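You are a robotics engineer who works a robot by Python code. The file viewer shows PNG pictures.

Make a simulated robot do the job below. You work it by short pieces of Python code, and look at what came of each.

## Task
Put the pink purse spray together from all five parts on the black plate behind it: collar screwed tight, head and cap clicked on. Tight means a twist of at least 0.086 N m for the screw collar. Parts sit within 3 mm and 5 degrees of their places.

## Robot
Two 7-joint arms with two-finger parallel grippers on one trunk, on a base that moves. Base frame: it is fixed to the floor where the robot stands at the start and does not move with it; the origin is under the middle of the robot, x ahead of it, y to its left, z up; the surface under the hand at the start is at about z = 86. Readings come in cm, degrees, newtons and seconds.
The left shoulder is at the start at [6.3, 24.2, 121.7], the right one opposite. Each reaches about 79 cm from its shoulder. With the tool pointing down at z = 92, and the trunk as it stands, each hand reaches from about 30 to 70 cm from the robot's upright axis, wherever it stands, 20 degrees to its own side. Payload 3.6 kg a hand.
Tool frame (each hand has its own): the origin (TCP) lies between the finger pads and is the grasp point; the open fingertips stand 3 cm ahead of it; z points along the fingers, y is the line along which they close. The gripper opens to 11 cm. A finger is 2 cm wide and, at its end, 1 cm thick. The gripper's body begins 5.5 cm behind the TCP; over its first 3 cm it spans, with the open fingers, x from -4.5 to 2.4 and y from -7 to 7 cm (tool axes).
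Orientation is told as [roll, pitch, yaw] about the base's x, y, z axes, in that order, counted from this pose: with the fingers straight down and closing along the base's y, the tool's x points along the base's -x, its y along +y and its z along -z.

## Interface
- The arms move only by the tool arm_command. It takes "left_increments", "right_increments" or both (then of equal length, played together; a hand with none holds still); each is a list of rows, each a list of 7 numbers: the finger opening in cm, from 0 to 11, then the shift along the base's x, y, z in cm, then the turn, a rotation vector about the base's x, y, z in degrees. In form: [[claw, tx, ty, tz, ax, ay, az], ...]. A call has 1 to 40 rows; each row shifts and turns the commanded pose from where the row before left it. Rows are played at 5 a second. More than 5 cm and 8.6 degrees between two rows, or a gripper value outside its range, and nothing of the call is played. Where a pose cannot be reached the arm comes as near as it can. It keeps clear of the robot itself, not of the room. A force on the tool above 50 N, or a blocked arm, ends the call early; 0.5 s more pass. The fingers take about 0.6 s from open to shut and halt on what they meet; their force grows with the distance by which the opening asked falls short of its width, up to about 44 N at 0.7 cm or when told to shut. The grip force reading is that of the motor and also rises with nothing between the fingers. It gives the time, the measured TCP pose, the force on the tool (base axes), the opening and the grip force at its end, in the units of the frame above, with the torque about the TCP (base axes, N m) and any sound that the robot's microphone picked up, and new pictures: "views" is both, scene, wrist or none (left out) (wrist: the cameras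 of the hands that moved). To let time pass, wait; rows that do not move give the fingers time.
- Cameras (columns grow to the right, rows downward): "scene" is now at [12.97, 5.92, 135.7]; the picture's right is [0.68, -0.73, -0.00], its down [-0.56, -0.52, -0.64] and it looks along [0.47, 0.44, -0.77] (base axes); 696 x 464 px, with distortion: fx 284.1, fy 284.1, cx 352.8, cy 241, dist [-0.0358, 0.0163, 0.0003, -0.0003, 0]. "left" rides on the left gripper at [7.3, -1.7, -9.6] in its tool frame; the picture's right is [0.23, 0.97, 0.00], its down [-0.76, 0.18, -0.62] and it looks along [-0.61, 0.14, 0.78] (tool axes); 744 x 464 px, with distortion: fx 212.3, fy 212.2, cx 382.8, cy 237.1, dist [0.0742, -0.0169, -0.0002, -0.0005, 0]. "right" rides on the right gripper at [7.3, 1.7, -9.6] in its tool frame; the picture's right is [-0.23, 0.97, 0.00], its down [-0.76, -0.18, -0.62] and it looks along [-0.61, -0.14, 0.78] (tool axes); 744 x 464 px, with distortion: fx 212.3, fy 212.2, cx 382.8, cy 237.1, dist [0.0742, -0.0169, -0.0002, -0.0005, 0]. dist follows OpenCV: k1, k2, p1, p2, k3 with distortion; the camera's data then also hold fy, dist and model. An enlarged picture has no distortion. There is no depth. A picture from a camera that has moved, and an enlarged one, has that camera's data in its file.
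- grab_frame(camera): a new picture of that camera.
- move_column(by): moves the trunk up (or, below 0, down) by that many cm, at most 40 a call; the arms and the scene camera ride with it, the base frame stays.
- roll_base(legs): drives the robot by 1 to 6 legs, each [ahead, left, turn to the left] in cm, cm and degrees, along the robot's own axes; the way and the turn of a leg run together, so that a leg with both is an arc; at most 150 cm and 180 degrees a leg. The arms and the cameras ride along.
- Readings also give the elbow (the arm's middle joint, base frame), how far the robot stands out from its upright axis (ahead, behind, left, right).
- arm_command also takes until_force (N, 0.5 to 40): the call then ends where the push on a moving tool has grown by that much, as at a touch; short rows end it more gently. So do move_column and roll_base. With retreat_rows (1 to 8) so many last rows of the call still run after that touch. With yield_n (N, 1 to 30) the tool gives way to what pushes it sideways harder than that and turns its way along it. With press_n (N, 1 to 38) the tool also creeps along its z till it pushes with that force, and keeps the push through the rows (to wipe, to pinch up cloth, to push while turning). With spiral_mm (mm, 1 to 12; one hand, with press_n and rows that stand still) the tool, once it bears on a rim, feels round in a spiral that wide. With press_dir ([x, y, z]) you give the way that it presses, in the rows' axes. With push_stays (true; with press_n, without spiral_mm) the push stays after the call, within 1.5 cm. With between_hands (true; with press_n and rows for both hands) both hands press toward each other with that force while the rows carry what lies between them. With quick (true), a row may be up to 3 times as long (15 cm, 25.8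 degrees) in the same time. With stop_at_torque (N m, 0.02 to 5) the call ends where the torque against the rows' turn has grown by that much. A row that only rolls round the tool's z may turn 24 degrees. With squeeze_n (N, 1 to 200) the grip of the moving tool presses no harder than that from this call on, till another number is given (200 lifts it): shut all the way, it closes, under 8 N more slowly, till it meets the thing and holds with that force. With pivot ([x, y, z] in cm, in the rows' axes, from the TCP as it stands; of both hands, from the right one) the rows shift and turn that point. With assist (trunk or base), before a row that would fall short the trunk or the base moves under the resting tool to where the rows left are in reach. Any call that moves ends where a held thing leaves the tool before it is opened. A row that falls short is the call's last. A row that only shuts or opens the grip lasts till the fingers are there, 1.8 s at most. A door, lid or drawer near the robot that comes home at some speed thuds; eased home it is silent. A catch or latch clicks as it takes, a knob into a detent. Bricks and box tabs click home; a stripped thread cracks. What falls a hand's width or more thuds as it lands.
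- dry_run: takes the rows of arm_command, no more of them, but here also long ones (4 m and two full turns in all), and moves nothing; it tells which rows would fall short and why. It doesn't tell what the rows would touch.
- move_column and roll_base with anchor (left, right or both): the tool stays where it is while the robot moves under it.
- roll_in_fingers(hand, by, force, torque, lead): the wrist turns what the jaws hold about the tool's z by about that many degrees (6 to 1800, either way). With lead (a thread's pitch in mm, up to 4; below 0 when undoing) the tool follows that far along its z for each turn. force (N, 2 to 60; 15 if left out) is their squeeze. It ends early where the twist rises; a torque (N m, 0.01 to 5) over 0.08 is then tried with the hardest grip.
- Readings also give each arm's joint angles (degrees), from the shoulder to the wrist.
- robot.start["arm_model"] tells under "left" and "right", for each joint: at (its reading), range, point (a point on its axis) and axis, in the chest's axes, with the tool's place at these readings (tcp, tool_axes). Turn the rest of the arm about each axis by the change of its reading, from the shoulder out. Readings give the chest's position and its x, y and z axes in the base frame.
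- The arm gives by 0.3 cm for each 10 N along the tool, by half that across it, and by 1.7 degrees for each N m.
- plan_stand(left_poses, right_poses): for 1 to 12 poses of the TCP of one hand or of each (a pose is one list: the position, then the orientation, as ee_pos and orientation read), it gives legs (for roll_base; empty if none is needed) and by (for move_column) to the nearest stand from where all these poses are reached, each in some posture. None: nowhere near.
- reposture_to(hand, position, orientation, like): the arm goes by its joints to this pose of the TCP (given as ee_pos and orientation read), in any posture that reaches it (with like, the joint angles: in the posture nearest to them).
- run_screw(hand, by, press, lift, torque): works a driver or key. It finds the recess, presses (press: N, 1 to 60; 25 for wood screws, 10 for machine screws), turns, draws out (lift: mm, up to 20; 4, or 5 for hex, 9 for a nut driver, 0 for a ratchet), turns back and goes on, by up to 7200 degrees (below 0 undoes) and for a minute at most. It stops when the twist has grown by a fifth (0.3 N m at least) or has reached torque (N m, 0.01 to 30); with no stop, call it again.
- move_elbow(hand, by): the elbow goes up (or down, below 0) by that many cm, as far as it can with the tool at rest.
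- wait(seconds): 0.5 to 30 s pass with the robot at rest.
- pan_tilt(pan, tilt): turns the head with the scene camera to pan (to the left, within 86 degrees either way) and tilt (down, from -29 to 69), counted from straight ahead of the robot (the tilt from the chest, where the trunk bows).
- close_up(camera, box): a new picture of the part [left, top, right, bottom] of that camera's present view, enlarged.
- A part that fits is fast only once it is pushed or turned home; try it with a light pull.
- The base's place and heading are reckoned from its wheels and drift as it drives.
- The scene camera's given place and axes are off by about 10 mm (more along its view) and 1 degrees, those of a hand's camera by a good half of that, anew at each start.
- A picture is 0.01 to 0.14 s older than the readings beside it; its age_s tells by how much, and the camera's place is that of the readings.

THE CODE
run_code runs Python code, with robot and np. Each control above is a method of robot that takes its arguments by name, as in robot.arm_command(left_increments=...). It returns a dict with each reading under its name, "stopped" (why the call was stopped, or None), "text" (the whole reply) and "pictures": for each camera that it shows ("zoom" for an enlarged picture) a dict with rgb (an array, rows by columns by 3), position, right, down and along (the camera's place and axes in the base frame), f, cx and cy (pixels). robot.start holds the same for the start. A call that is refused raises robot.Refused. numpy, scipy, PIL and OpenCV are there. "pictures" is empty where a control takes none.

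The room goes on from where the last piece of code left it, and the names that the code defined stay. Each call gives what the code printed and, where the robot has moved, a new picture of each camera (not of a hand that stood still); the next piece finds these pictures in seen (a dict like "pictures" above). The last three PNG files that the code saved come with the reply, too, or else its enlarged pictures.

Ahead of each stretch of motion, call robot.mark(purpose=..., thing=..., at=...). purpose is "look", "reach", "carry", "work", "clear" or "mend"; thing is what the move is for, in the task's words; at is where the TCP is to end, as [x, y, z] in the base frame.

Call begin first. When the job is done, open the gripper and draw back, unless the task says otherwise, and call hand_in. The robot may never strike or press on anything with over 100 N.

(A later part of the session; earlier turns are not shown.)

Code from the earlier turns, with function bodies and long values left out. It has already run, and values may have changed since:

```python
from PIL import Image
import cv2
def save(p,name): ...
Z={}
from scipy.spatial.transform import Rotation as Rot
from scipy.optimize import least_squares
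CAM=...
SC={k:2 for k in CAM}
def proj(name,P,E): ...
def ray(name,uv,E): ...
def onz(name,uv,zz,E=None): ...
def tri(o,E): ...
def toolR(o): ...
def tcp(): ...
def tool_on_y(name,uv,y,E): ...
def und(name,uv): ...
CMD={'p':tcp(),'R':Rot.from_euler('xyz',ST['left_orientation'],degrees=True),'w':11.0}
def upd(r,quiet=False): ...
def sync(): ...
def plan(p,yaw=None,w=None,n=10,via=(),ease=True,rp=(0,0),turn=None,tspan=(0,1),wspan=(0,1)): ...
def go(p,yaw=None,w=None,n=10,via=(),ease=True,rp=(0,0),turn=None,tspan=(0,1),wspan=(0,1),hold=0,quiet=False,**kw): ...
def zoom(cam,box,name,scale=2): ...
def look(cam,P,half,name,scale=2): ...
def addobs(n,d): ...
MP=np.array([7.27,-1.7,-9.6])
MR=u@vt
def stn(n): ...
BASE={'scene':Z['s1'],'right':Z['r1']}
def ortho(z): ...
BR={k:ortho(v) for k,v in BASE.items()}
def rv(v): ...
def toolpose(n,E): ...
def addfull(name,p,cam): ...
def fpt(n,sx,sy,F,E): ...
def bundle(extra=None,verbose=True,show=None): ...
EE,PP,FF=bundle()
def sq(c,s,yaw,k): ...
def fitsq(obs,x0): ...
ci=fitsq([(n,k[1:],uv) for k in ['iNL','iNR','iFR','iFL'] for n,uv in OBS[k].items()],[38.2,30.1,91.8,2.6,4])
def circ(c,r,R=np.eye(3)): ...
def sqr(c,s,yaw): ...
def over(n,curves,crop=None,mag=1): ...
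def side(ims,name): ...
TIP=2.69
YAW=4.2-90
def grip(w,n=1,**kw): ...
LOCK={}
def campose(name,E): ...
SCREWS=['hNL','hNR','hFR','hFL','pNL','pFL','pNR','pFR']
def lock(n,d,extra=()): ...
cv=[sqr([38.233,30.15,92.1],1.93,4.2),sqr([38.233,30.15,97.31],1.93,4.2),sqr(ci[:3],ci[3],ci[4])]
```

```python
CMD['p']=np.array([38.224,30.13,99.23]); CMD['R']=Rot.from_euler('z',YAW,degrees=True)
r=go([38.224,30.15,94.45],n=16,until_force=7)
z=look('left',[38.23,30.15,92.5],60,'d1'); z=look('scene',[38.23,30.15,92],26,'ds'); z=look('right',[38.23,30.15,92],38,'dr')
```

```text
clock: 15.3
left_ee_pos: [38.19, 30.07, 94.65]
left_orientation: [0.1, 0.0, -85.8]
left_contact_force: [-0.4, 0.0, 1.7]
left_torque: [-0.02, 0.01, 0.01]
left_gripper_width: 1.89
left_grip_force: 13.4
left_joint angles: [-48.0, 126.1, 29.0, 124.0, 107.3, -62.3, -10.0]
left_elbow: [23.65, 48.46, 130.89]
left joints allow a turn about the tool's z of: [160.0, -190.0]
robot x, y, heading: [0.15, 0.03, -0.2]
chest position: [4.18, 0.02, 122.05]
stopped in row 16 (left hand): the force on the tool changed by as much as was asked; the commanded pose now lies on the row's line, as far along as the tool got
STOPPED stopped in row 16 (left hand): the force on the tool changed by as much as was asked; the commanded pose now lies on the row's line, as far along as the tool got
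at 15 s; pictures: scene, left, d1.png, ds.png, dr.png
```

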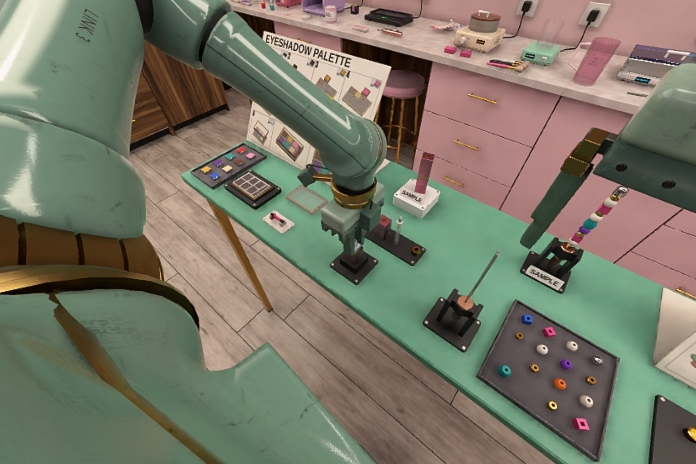

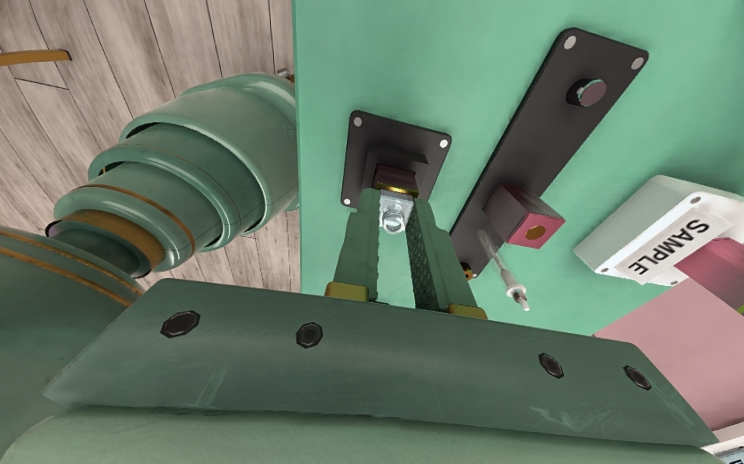

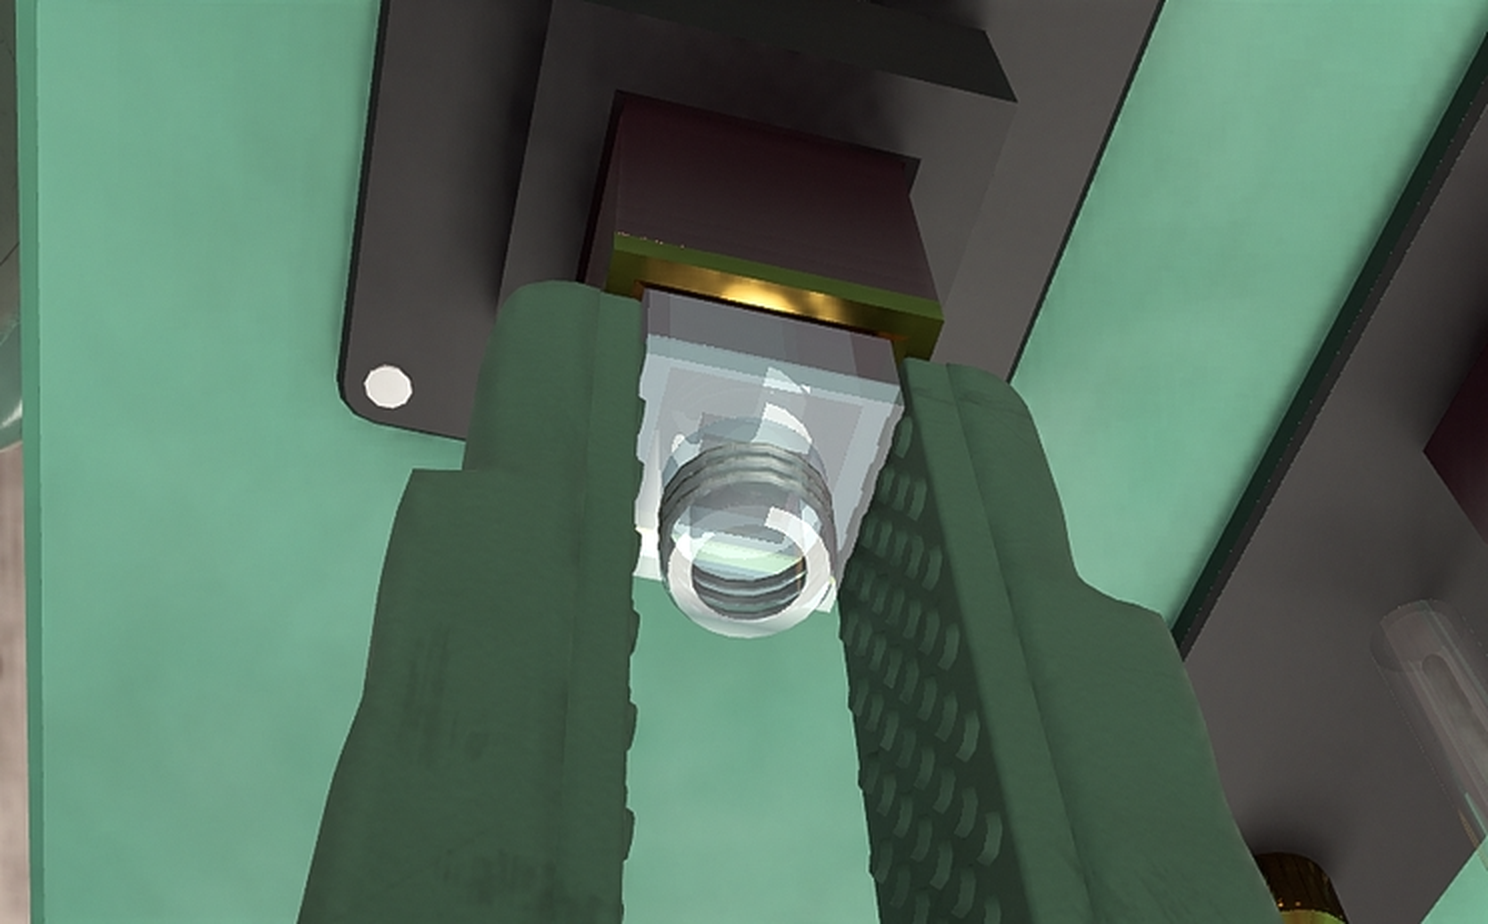

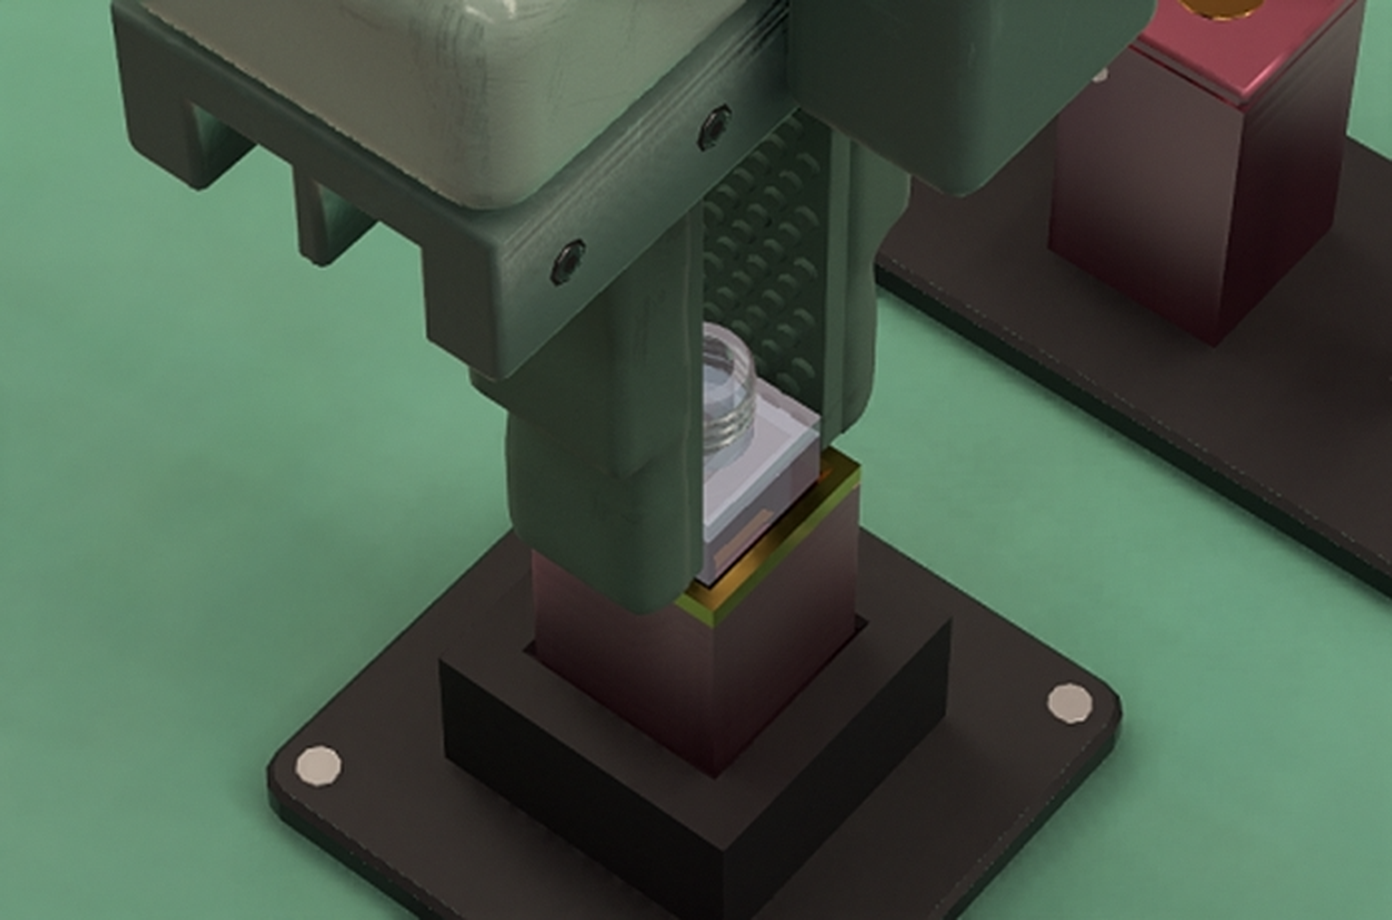

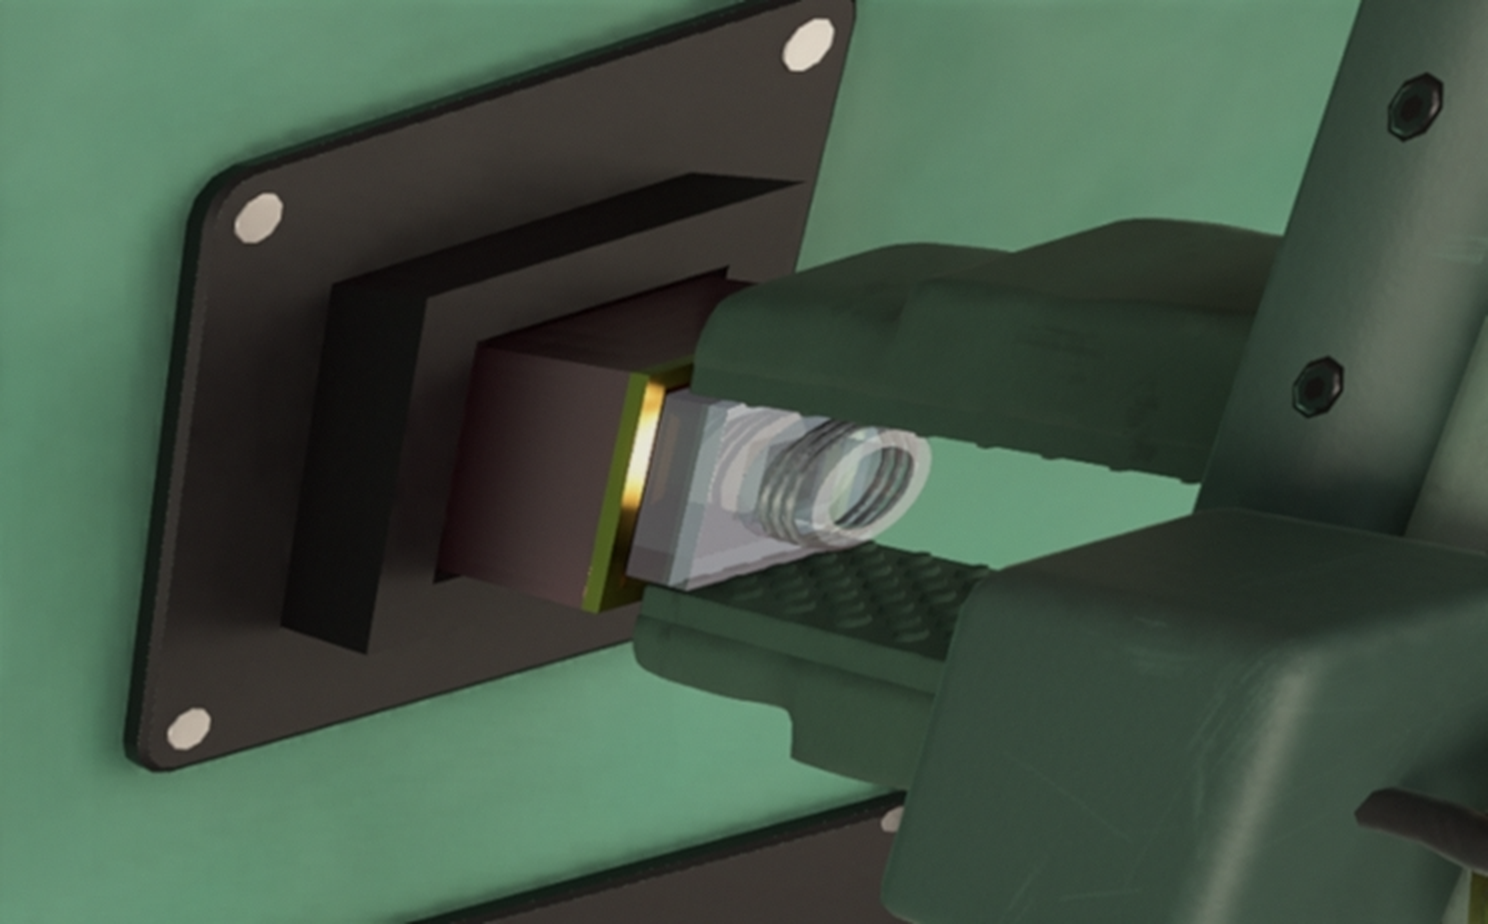

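```python
z=look('left',[48.6,25.5,90.5],50,'d2'); z=look('left',[47.64,38.45,88],48,'d3')
def blob(n,P,rad=0.27):
    # centroid of a bright screw head near its predicted place
    z=Z[n]; s=SC[n]; c=(proj(n,circ(P,rad*1.7),EE)+.5)/s-.5
    m=np.zeros(z['rgb'].shape[:2],np.uint8); cv2.fillPoly(m,[np.round(c).astype(np.int32)],1)
    H,W=m.shape
    if c.min()<0 or c[:,0].max()>W or c[:,1].max()>H: return None
    rgb=z['rgb'].astype(int); g=rgb[...,0]; b=((g>135)&(rgb[...,1]-g<12)&(m>0)).astype(np.uint8)
    nn,lab,st,cen=cv2.connectedComponentsWithStats(b)
    if nn<2: return None
    i=1+np.argmax(st[1:,4]); fr=st[i,4]/m.sum()*1.7**2
    if not .7<fr<1.35: return None
    return tuple((cen[i]+.5)*s-.5)
def autolock(*ns,extra=()):
    ob=[(n,k,blob(n,PP[k])) for n in ns for k in SCREWS]; ob=[o for o in ob if o[2] is not None]
    print([(o[0],o[1]) for o in ob]); lock(ns[0],{},extra=ob+list(extra))
autolock('d1','d2','d3'); autolock('c1','c2','c3')
print('ptip',tri({'c2':(1093,671),'a3':(531,846),'s3':(620,75),'r2':(751,762)},EE))
print('head',tri({'c3':(778,462),'a1':(763,359),'s1':(203,367),'r2':(1267,394)},EE))
```

```text
[('d1', 'hNR'), ('d2', 'pFR'), ('d3', 'pFL')]
lock d1 [ 0.003  0.074  0.005 -0.036 -0.056 -0.021] [ 1.1 -0.2 -0.9  0.9 -0.1 -0.6]
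  true tcp [38.193 30.144 94.655]
[('c1', 'hNR'), ('c2', 'pFR'), ('c3', 'pFL')]
lock c1 [-0.015  0.01  -0.114 -0.071 -0.013 -0.037] [ 0.3 -0.7  0.2  0.5 -0.4 -0. ]
  true tcp [38.225 30.14  99.816]
ptip [48.458 27.083 95.018]
head [47.647 38.457 88.103]
at 15 s; pictures: d2.png, d3.png
```

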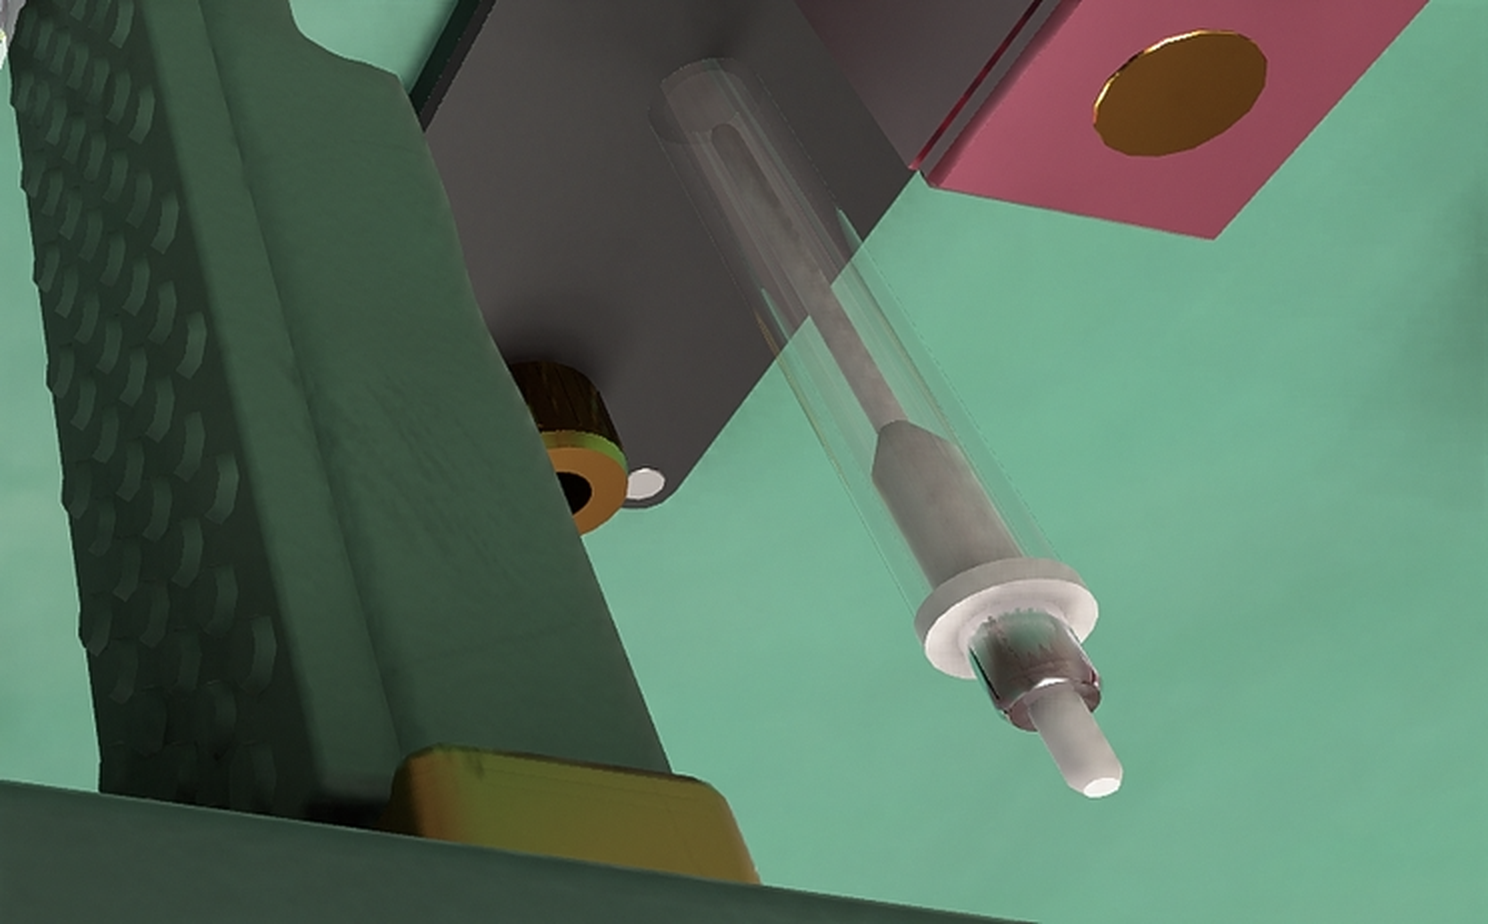

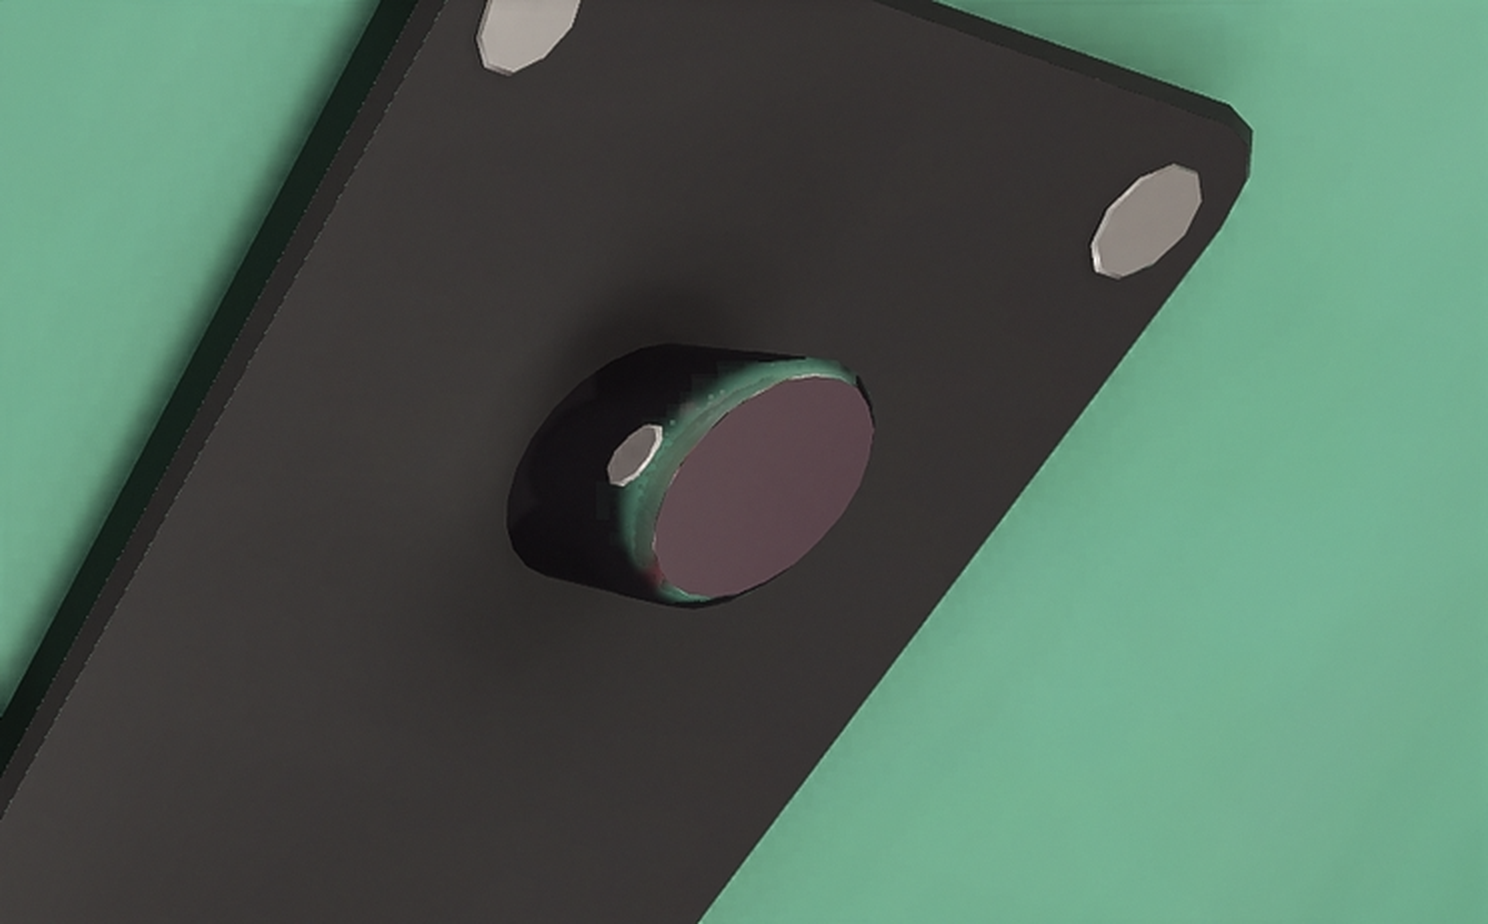

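```python
pp=np.array([48.458,27.08])
cv=[circ([*pp,95.02],.12),circ([*pp,94.27],.36),circ([*pp,93.68],.63),circ([*pp,93.52],.63),circ([*pp,92.1],.35),circ([*pp,87.45],.14)]
a=[over(n,cv,20,1) for n in ('s3','d2','c2')]
cc=PP['collar'][:2]
cv=[circ([*cc,88.1],.83),circ([*cc,88.1],.42),circ([*cc,87.95],.92),circ([*cc,86.82],.92)]
b=[over(n,cv,20,2) for n in ('s3','d2','r2','l1')]
hh=np.array([47.645,38.457])
cv=[circ([*hh,88.1],.5),circ([*hh,87.95],.59),circ([*hh,86.82],.59)]
c=[over(n,cv,20,m) for n,m in (('s1',2),('d3',1),('a1',2))]
def cat(ims):
    H=max(i.shape[0] for i in ims); return np.concatenate([np.pad(i,((0,H-i.shape[0]),(0,4),(0,0))) for i in ims],1)
def stack(rows,name):
    rs=[cat(r) for r in rows]; W=max(r.shape[1] for r in rs); Image.fromarray(np.concatenate([np.pad(r,((0,4),(0,W-r.shape[1]),(0,0))) for r in rs],0)).save(name+'.png')
stack([a,b,c],'o3')
```

```text
at 15 s; pictures: o3.png
```

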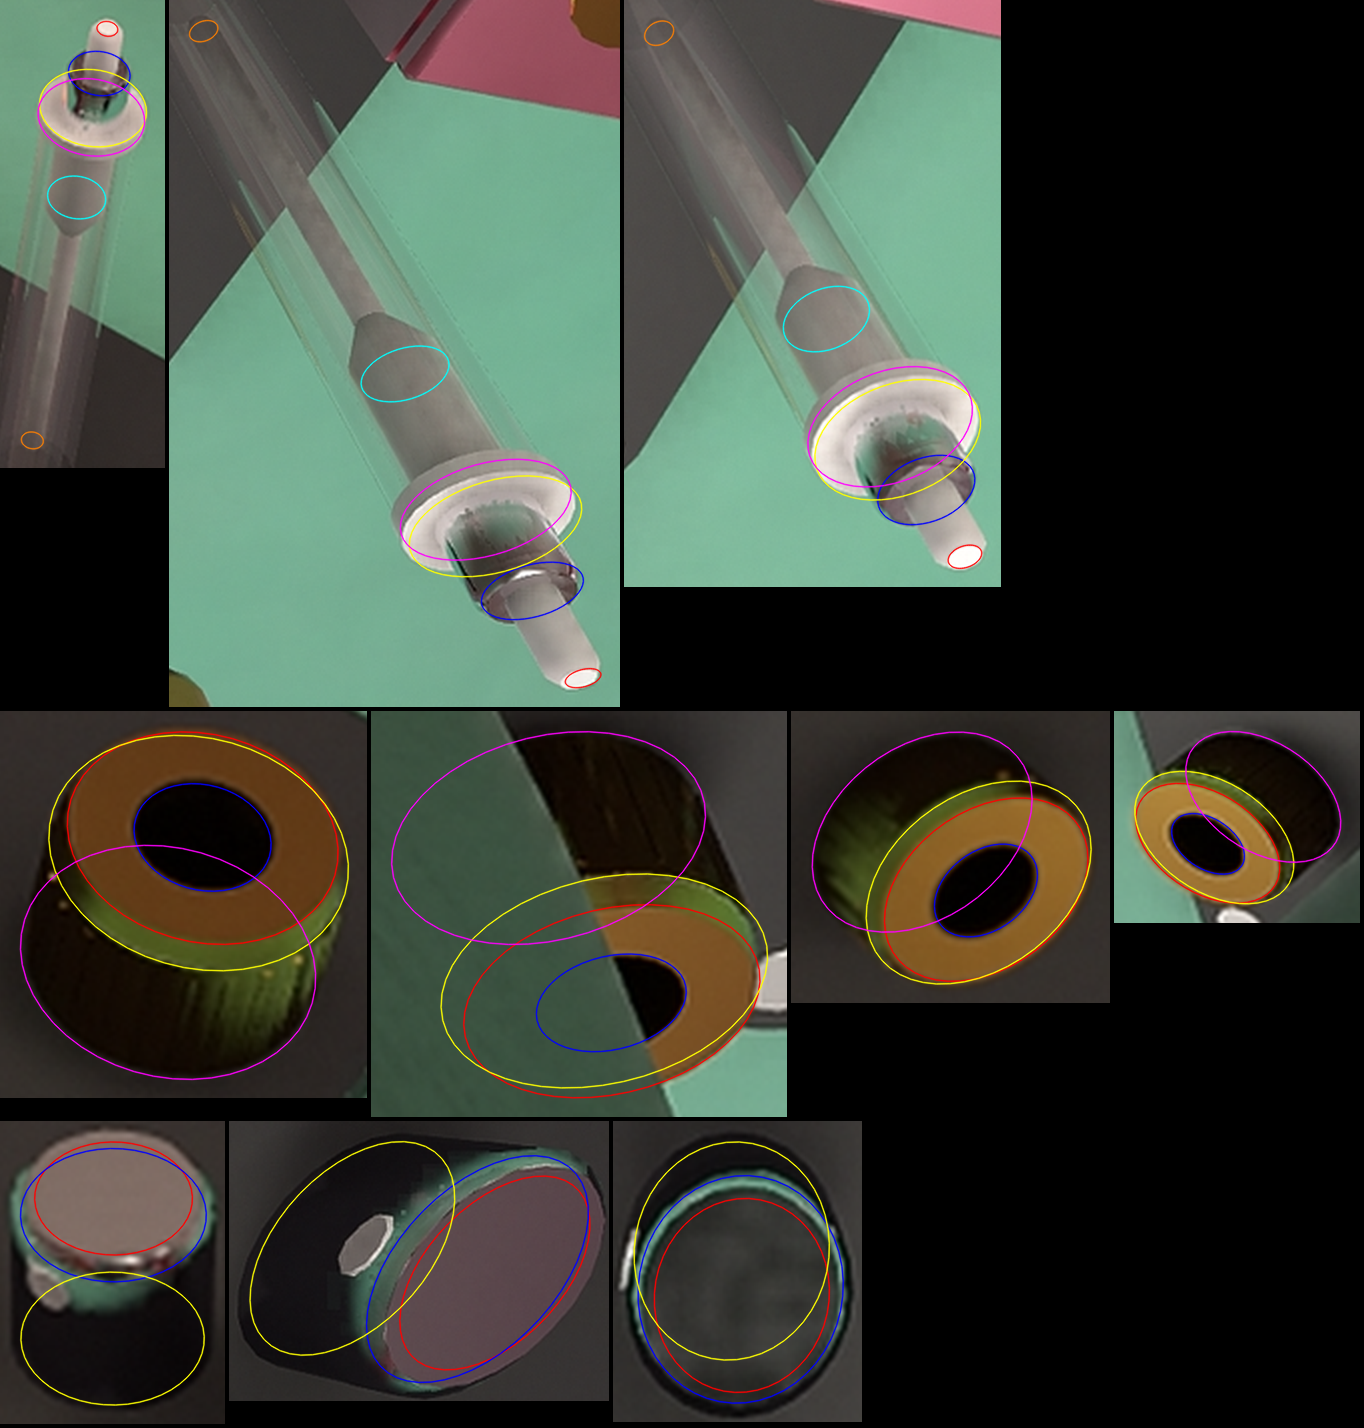

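```python
CMD['p']=np.array([38.20,30.13,94.62]); CMD['R']=Rot.from_euler('z',YAW,degrees=True)
robot.mark(purpose='clear',thing='glass vial',at=[38.2,30.13,97])
r=robot.arm_command(left_increments=[[3.0,0,0,0,0,0,0]]); upd(r,True); CMD['w']=3.0
robot.mark(purpose='reach',thing='pump with dip tube',at=[48.455,27.075,96.42])
r=go([48.455,27.075,96.42],w=2.2,n=14,via=[[38.3,30.1,97.0],[41,29.3,99.2],[46,27.8,99.6],[48.35,27.1,98.2]],wspan=(.5,.9))
z=look('left',[48.455,27.075,92.5],60,'e1'); z=look('scene',[43,28.5,92],36,'es'); z=look('left',[38.23,30.15,90],70,'e2')
```

```text
clock: 19.4
left_ee_pos: [48.36, 27.05, 96.4]
left_orientation: [0.3, 0.1, -85.9]
left_contact_force: [0.1, -0.7, -0.4]
left_torque: [-0.02, 0.02, -0.01]
left_gripper_width: 2.25
left_grip_force: 0.1
left_joint angles: [-55.1, 141.0, 37.4, 101.6, 124.9, -63.4, -21.9]
left_elbow: [29.89, 42.33, 131.69]
left joints allow a turn about the tool's z of: [150.0, -200.0]
robot x, y, heading: [0.15, 0.03, -0.2]
chest position: [4.21, 0.03, 122.05]
at 19 s; pictures: scene, left, e1.png, es.png, e2.png
```

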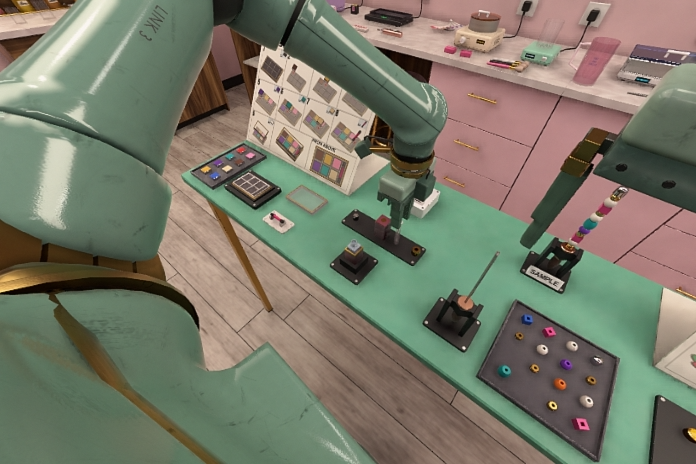

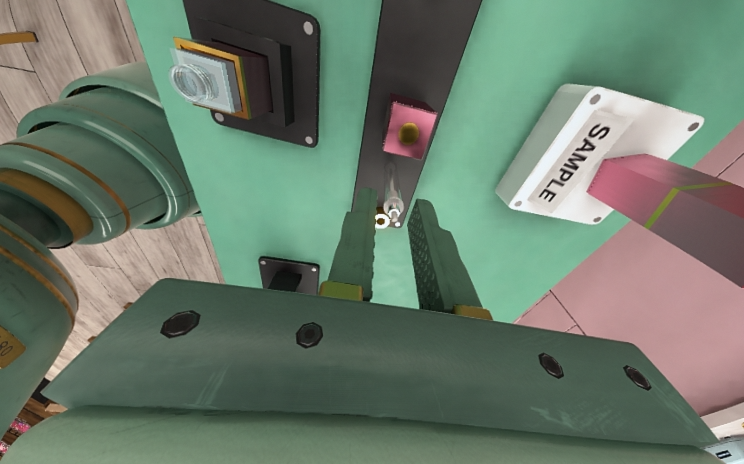

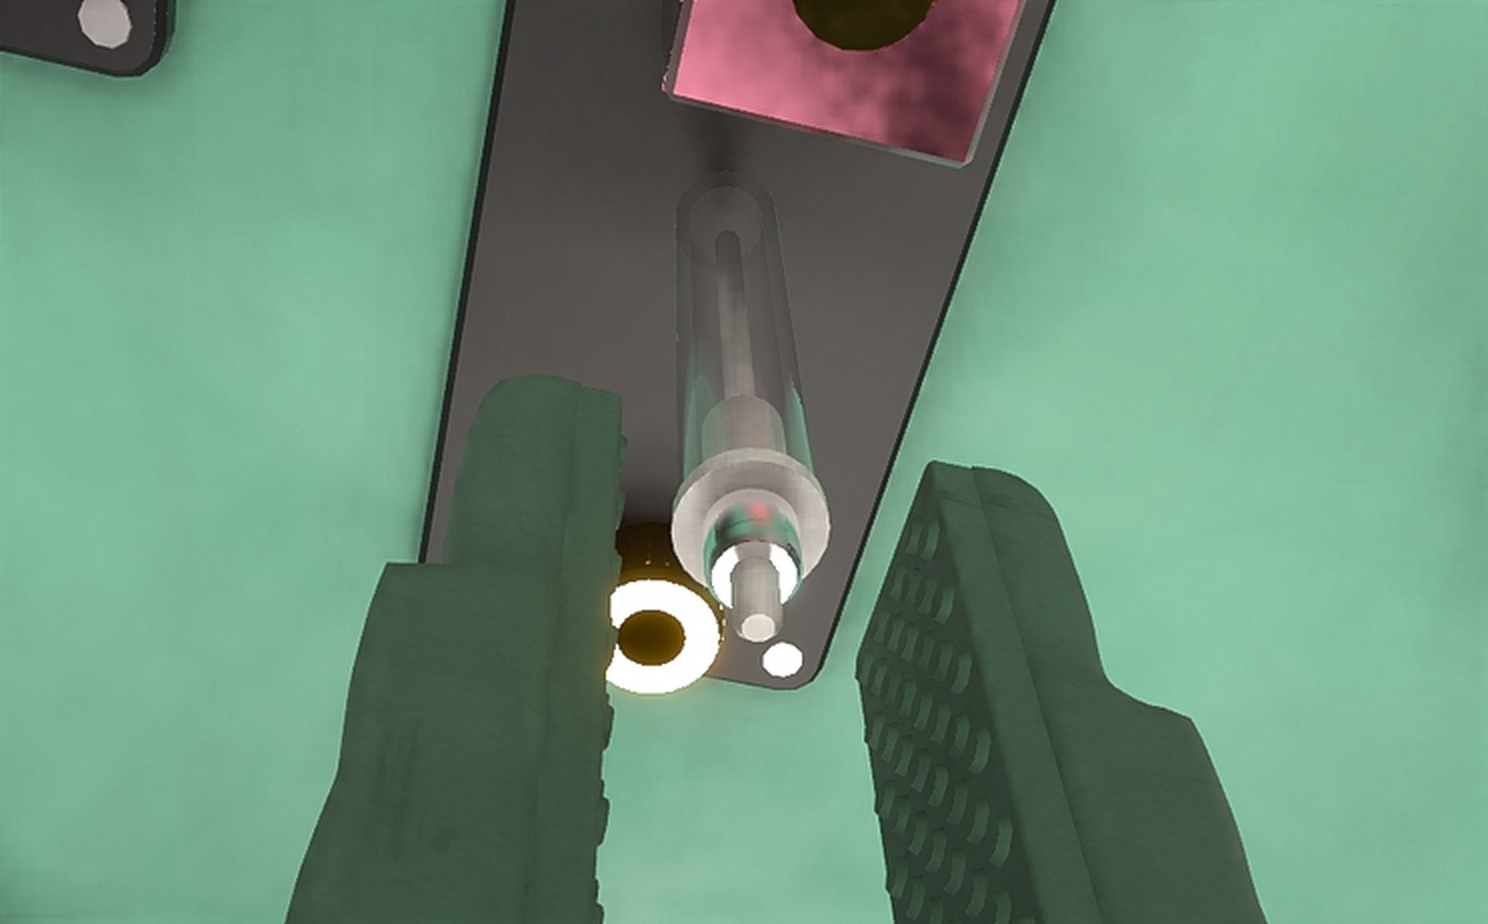

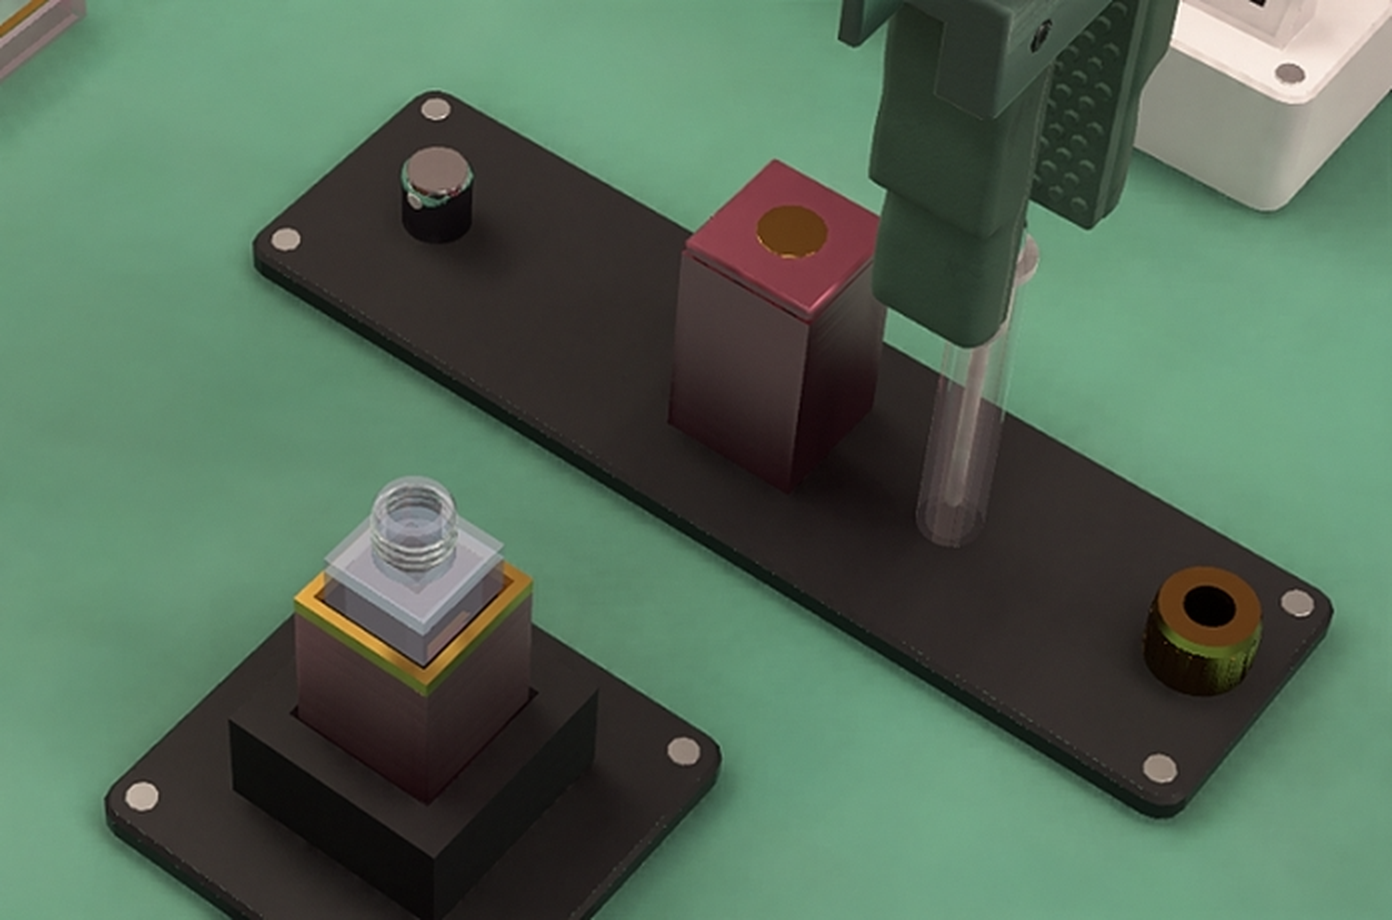

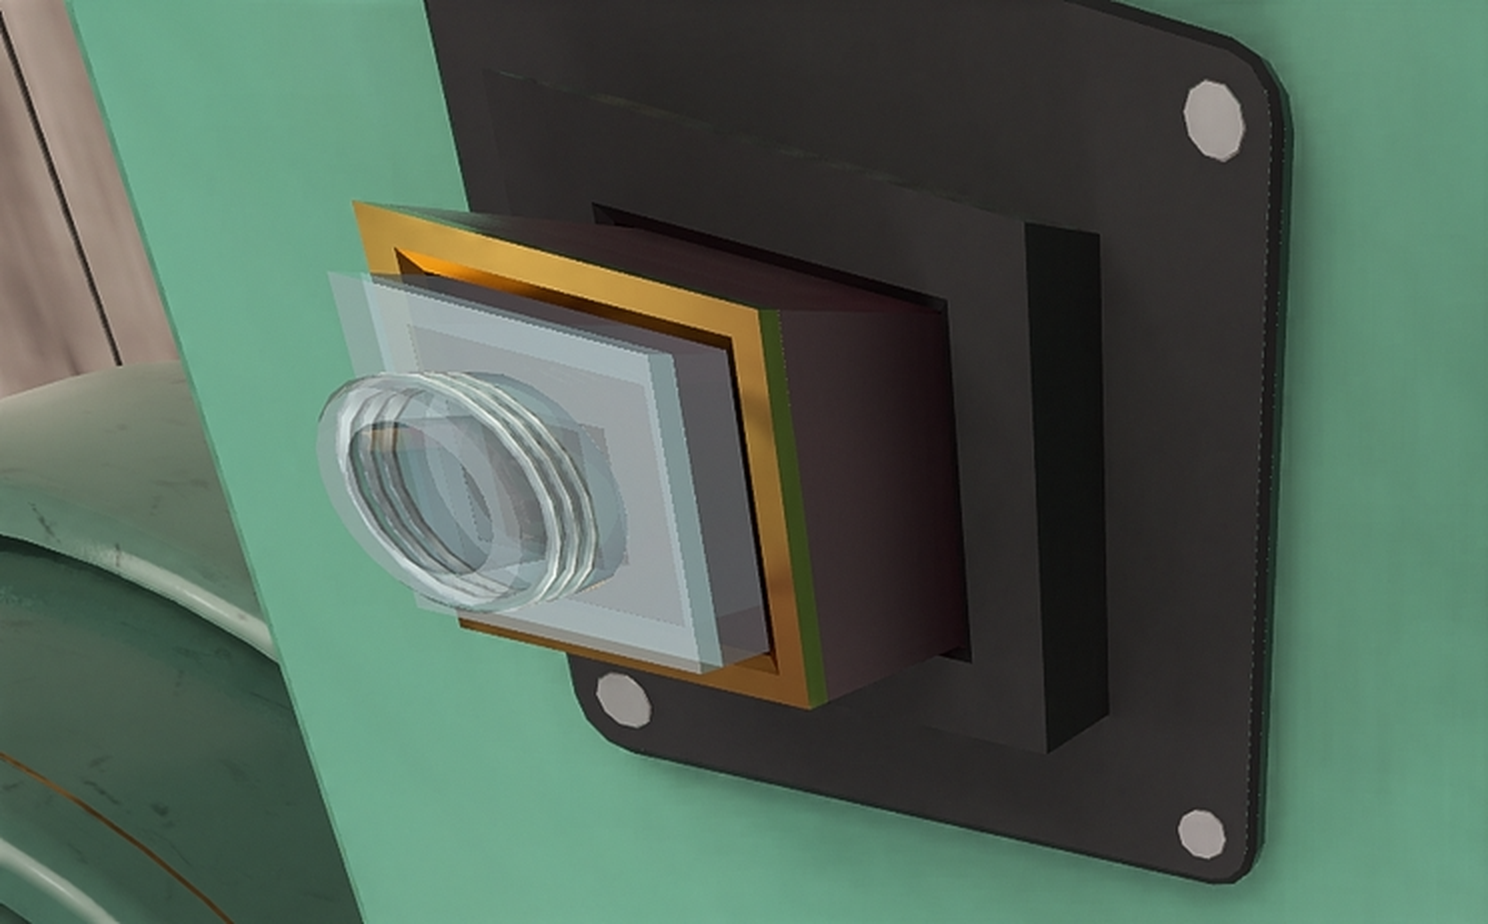

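```python
PP['ptip']=np.array([48.458,27.083,95.018])
autolock('e1','e2',extra=[('e1','ptip',(757,627)),('e1','collar',(652,638))]); autolock('es')
v2=fitsq([('e2','NL',(327,270)),('e2','FL',(647,353)),('e2','FR',(701,673)),('es','NL',(324,560)),('es','FR',(504,545))],[38.2,30.1,92.6,1.93,4])
c2_=fitsq([('e2','NL',(352,200)),('e2','FL',(758,309)),('e2','FR',(811,709)),('e2','NR',(460,628)),('es','NL',(293,599)),('es','FR',(533,577)),('es','NR',(428,687))],[38.2,30.1,92.6,1.93,4])
def tipc(n):
    p,T=toolpose(n,EE); return p+T@np.array([0,0,TIP])
print('tips',tipc('e1'),CMD['p'])
```

```text
[('e1', 'pFR'), ('e2', 'hNR'), ('e2', 'hFR'), ('e2', 'hFL')]
lock e1 [ 0.047  0.047  0.047  0.038 -0.019  0.034] [ 0.7  0.5 -0.3  0.5  0.2 -0.5  0.2 -0.1 -0.2  0.3 -0.4 -0.8]
  true tcp [48.407 27.097 96.447]
[('es', 'hNL'), ('es', 'hFR'), ('es', 'hFL'), ('es', 'pNL'), ('es', 'pFL'), ('es', 'pNR'), ('es', 'pFR')]
lock es [ 0.045 -0.021  0.057 -0.013 -0.005  0.043] [-1.9  1.4 -1.7  1.5  7.6 -6.6 -1.5  2.1 -1.7  0.4 -0.6  0.3 -0.   0.7]
[38.226 30.149 92.71   1.941  4.273] [-0.1  0.3  0.   0.4  0.5  0.1 -2.2 -0.2 -1.6 -0.1]
[38.225 30.139 91.823  2.608  4.266] [-0.4  0.3  0.1 -0.   0.2  0.5  0.8  0.4 -0.8 -0.4 -0.9  1.3 -2.4 -1.2]
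tips [48.422 27.105 93.757] [48.455 27.075 96.42 ]
at 19 s; pictures: none, as the robot has not moved
```

```python
CMD['p']=np.array([48.415,27.10,96.447])
r=grip(0,squeeze_n=15)
z=look('left',[48.455,27.075,92.5],60,'f1'); z=look('right',[48.455,27.075,92],38,'fr')
```

```text
clock: 21.4
left_ee_pos: [48.36, 27.08, 96.4]
left_orientation: [0.2, 0.2, -85.8]
left_contact_force: [1.9, -0.2, -0.3]
left_mean force: [0.15, -0.04, 0.09]
left_torque: [-0.01, -0.04, -0.01]
left_gripper_width: 0.64
left_grip_force: 15.0
left_joint angles: [-55.6, 140.4, 38.4, 101.6, 124.6, -64.3, -21.4]
left_elbow: [29.6, 42.8, 131.46]
left joints allow a turn about the tool's z of: [150.0, -200.0]
robot x, y, heading: [0.15, 0.03, -0.2]
chest position: [4.22, 0.03, 122.04]
at 21 s; pictures: scene, left, f1.png, fr.png
```

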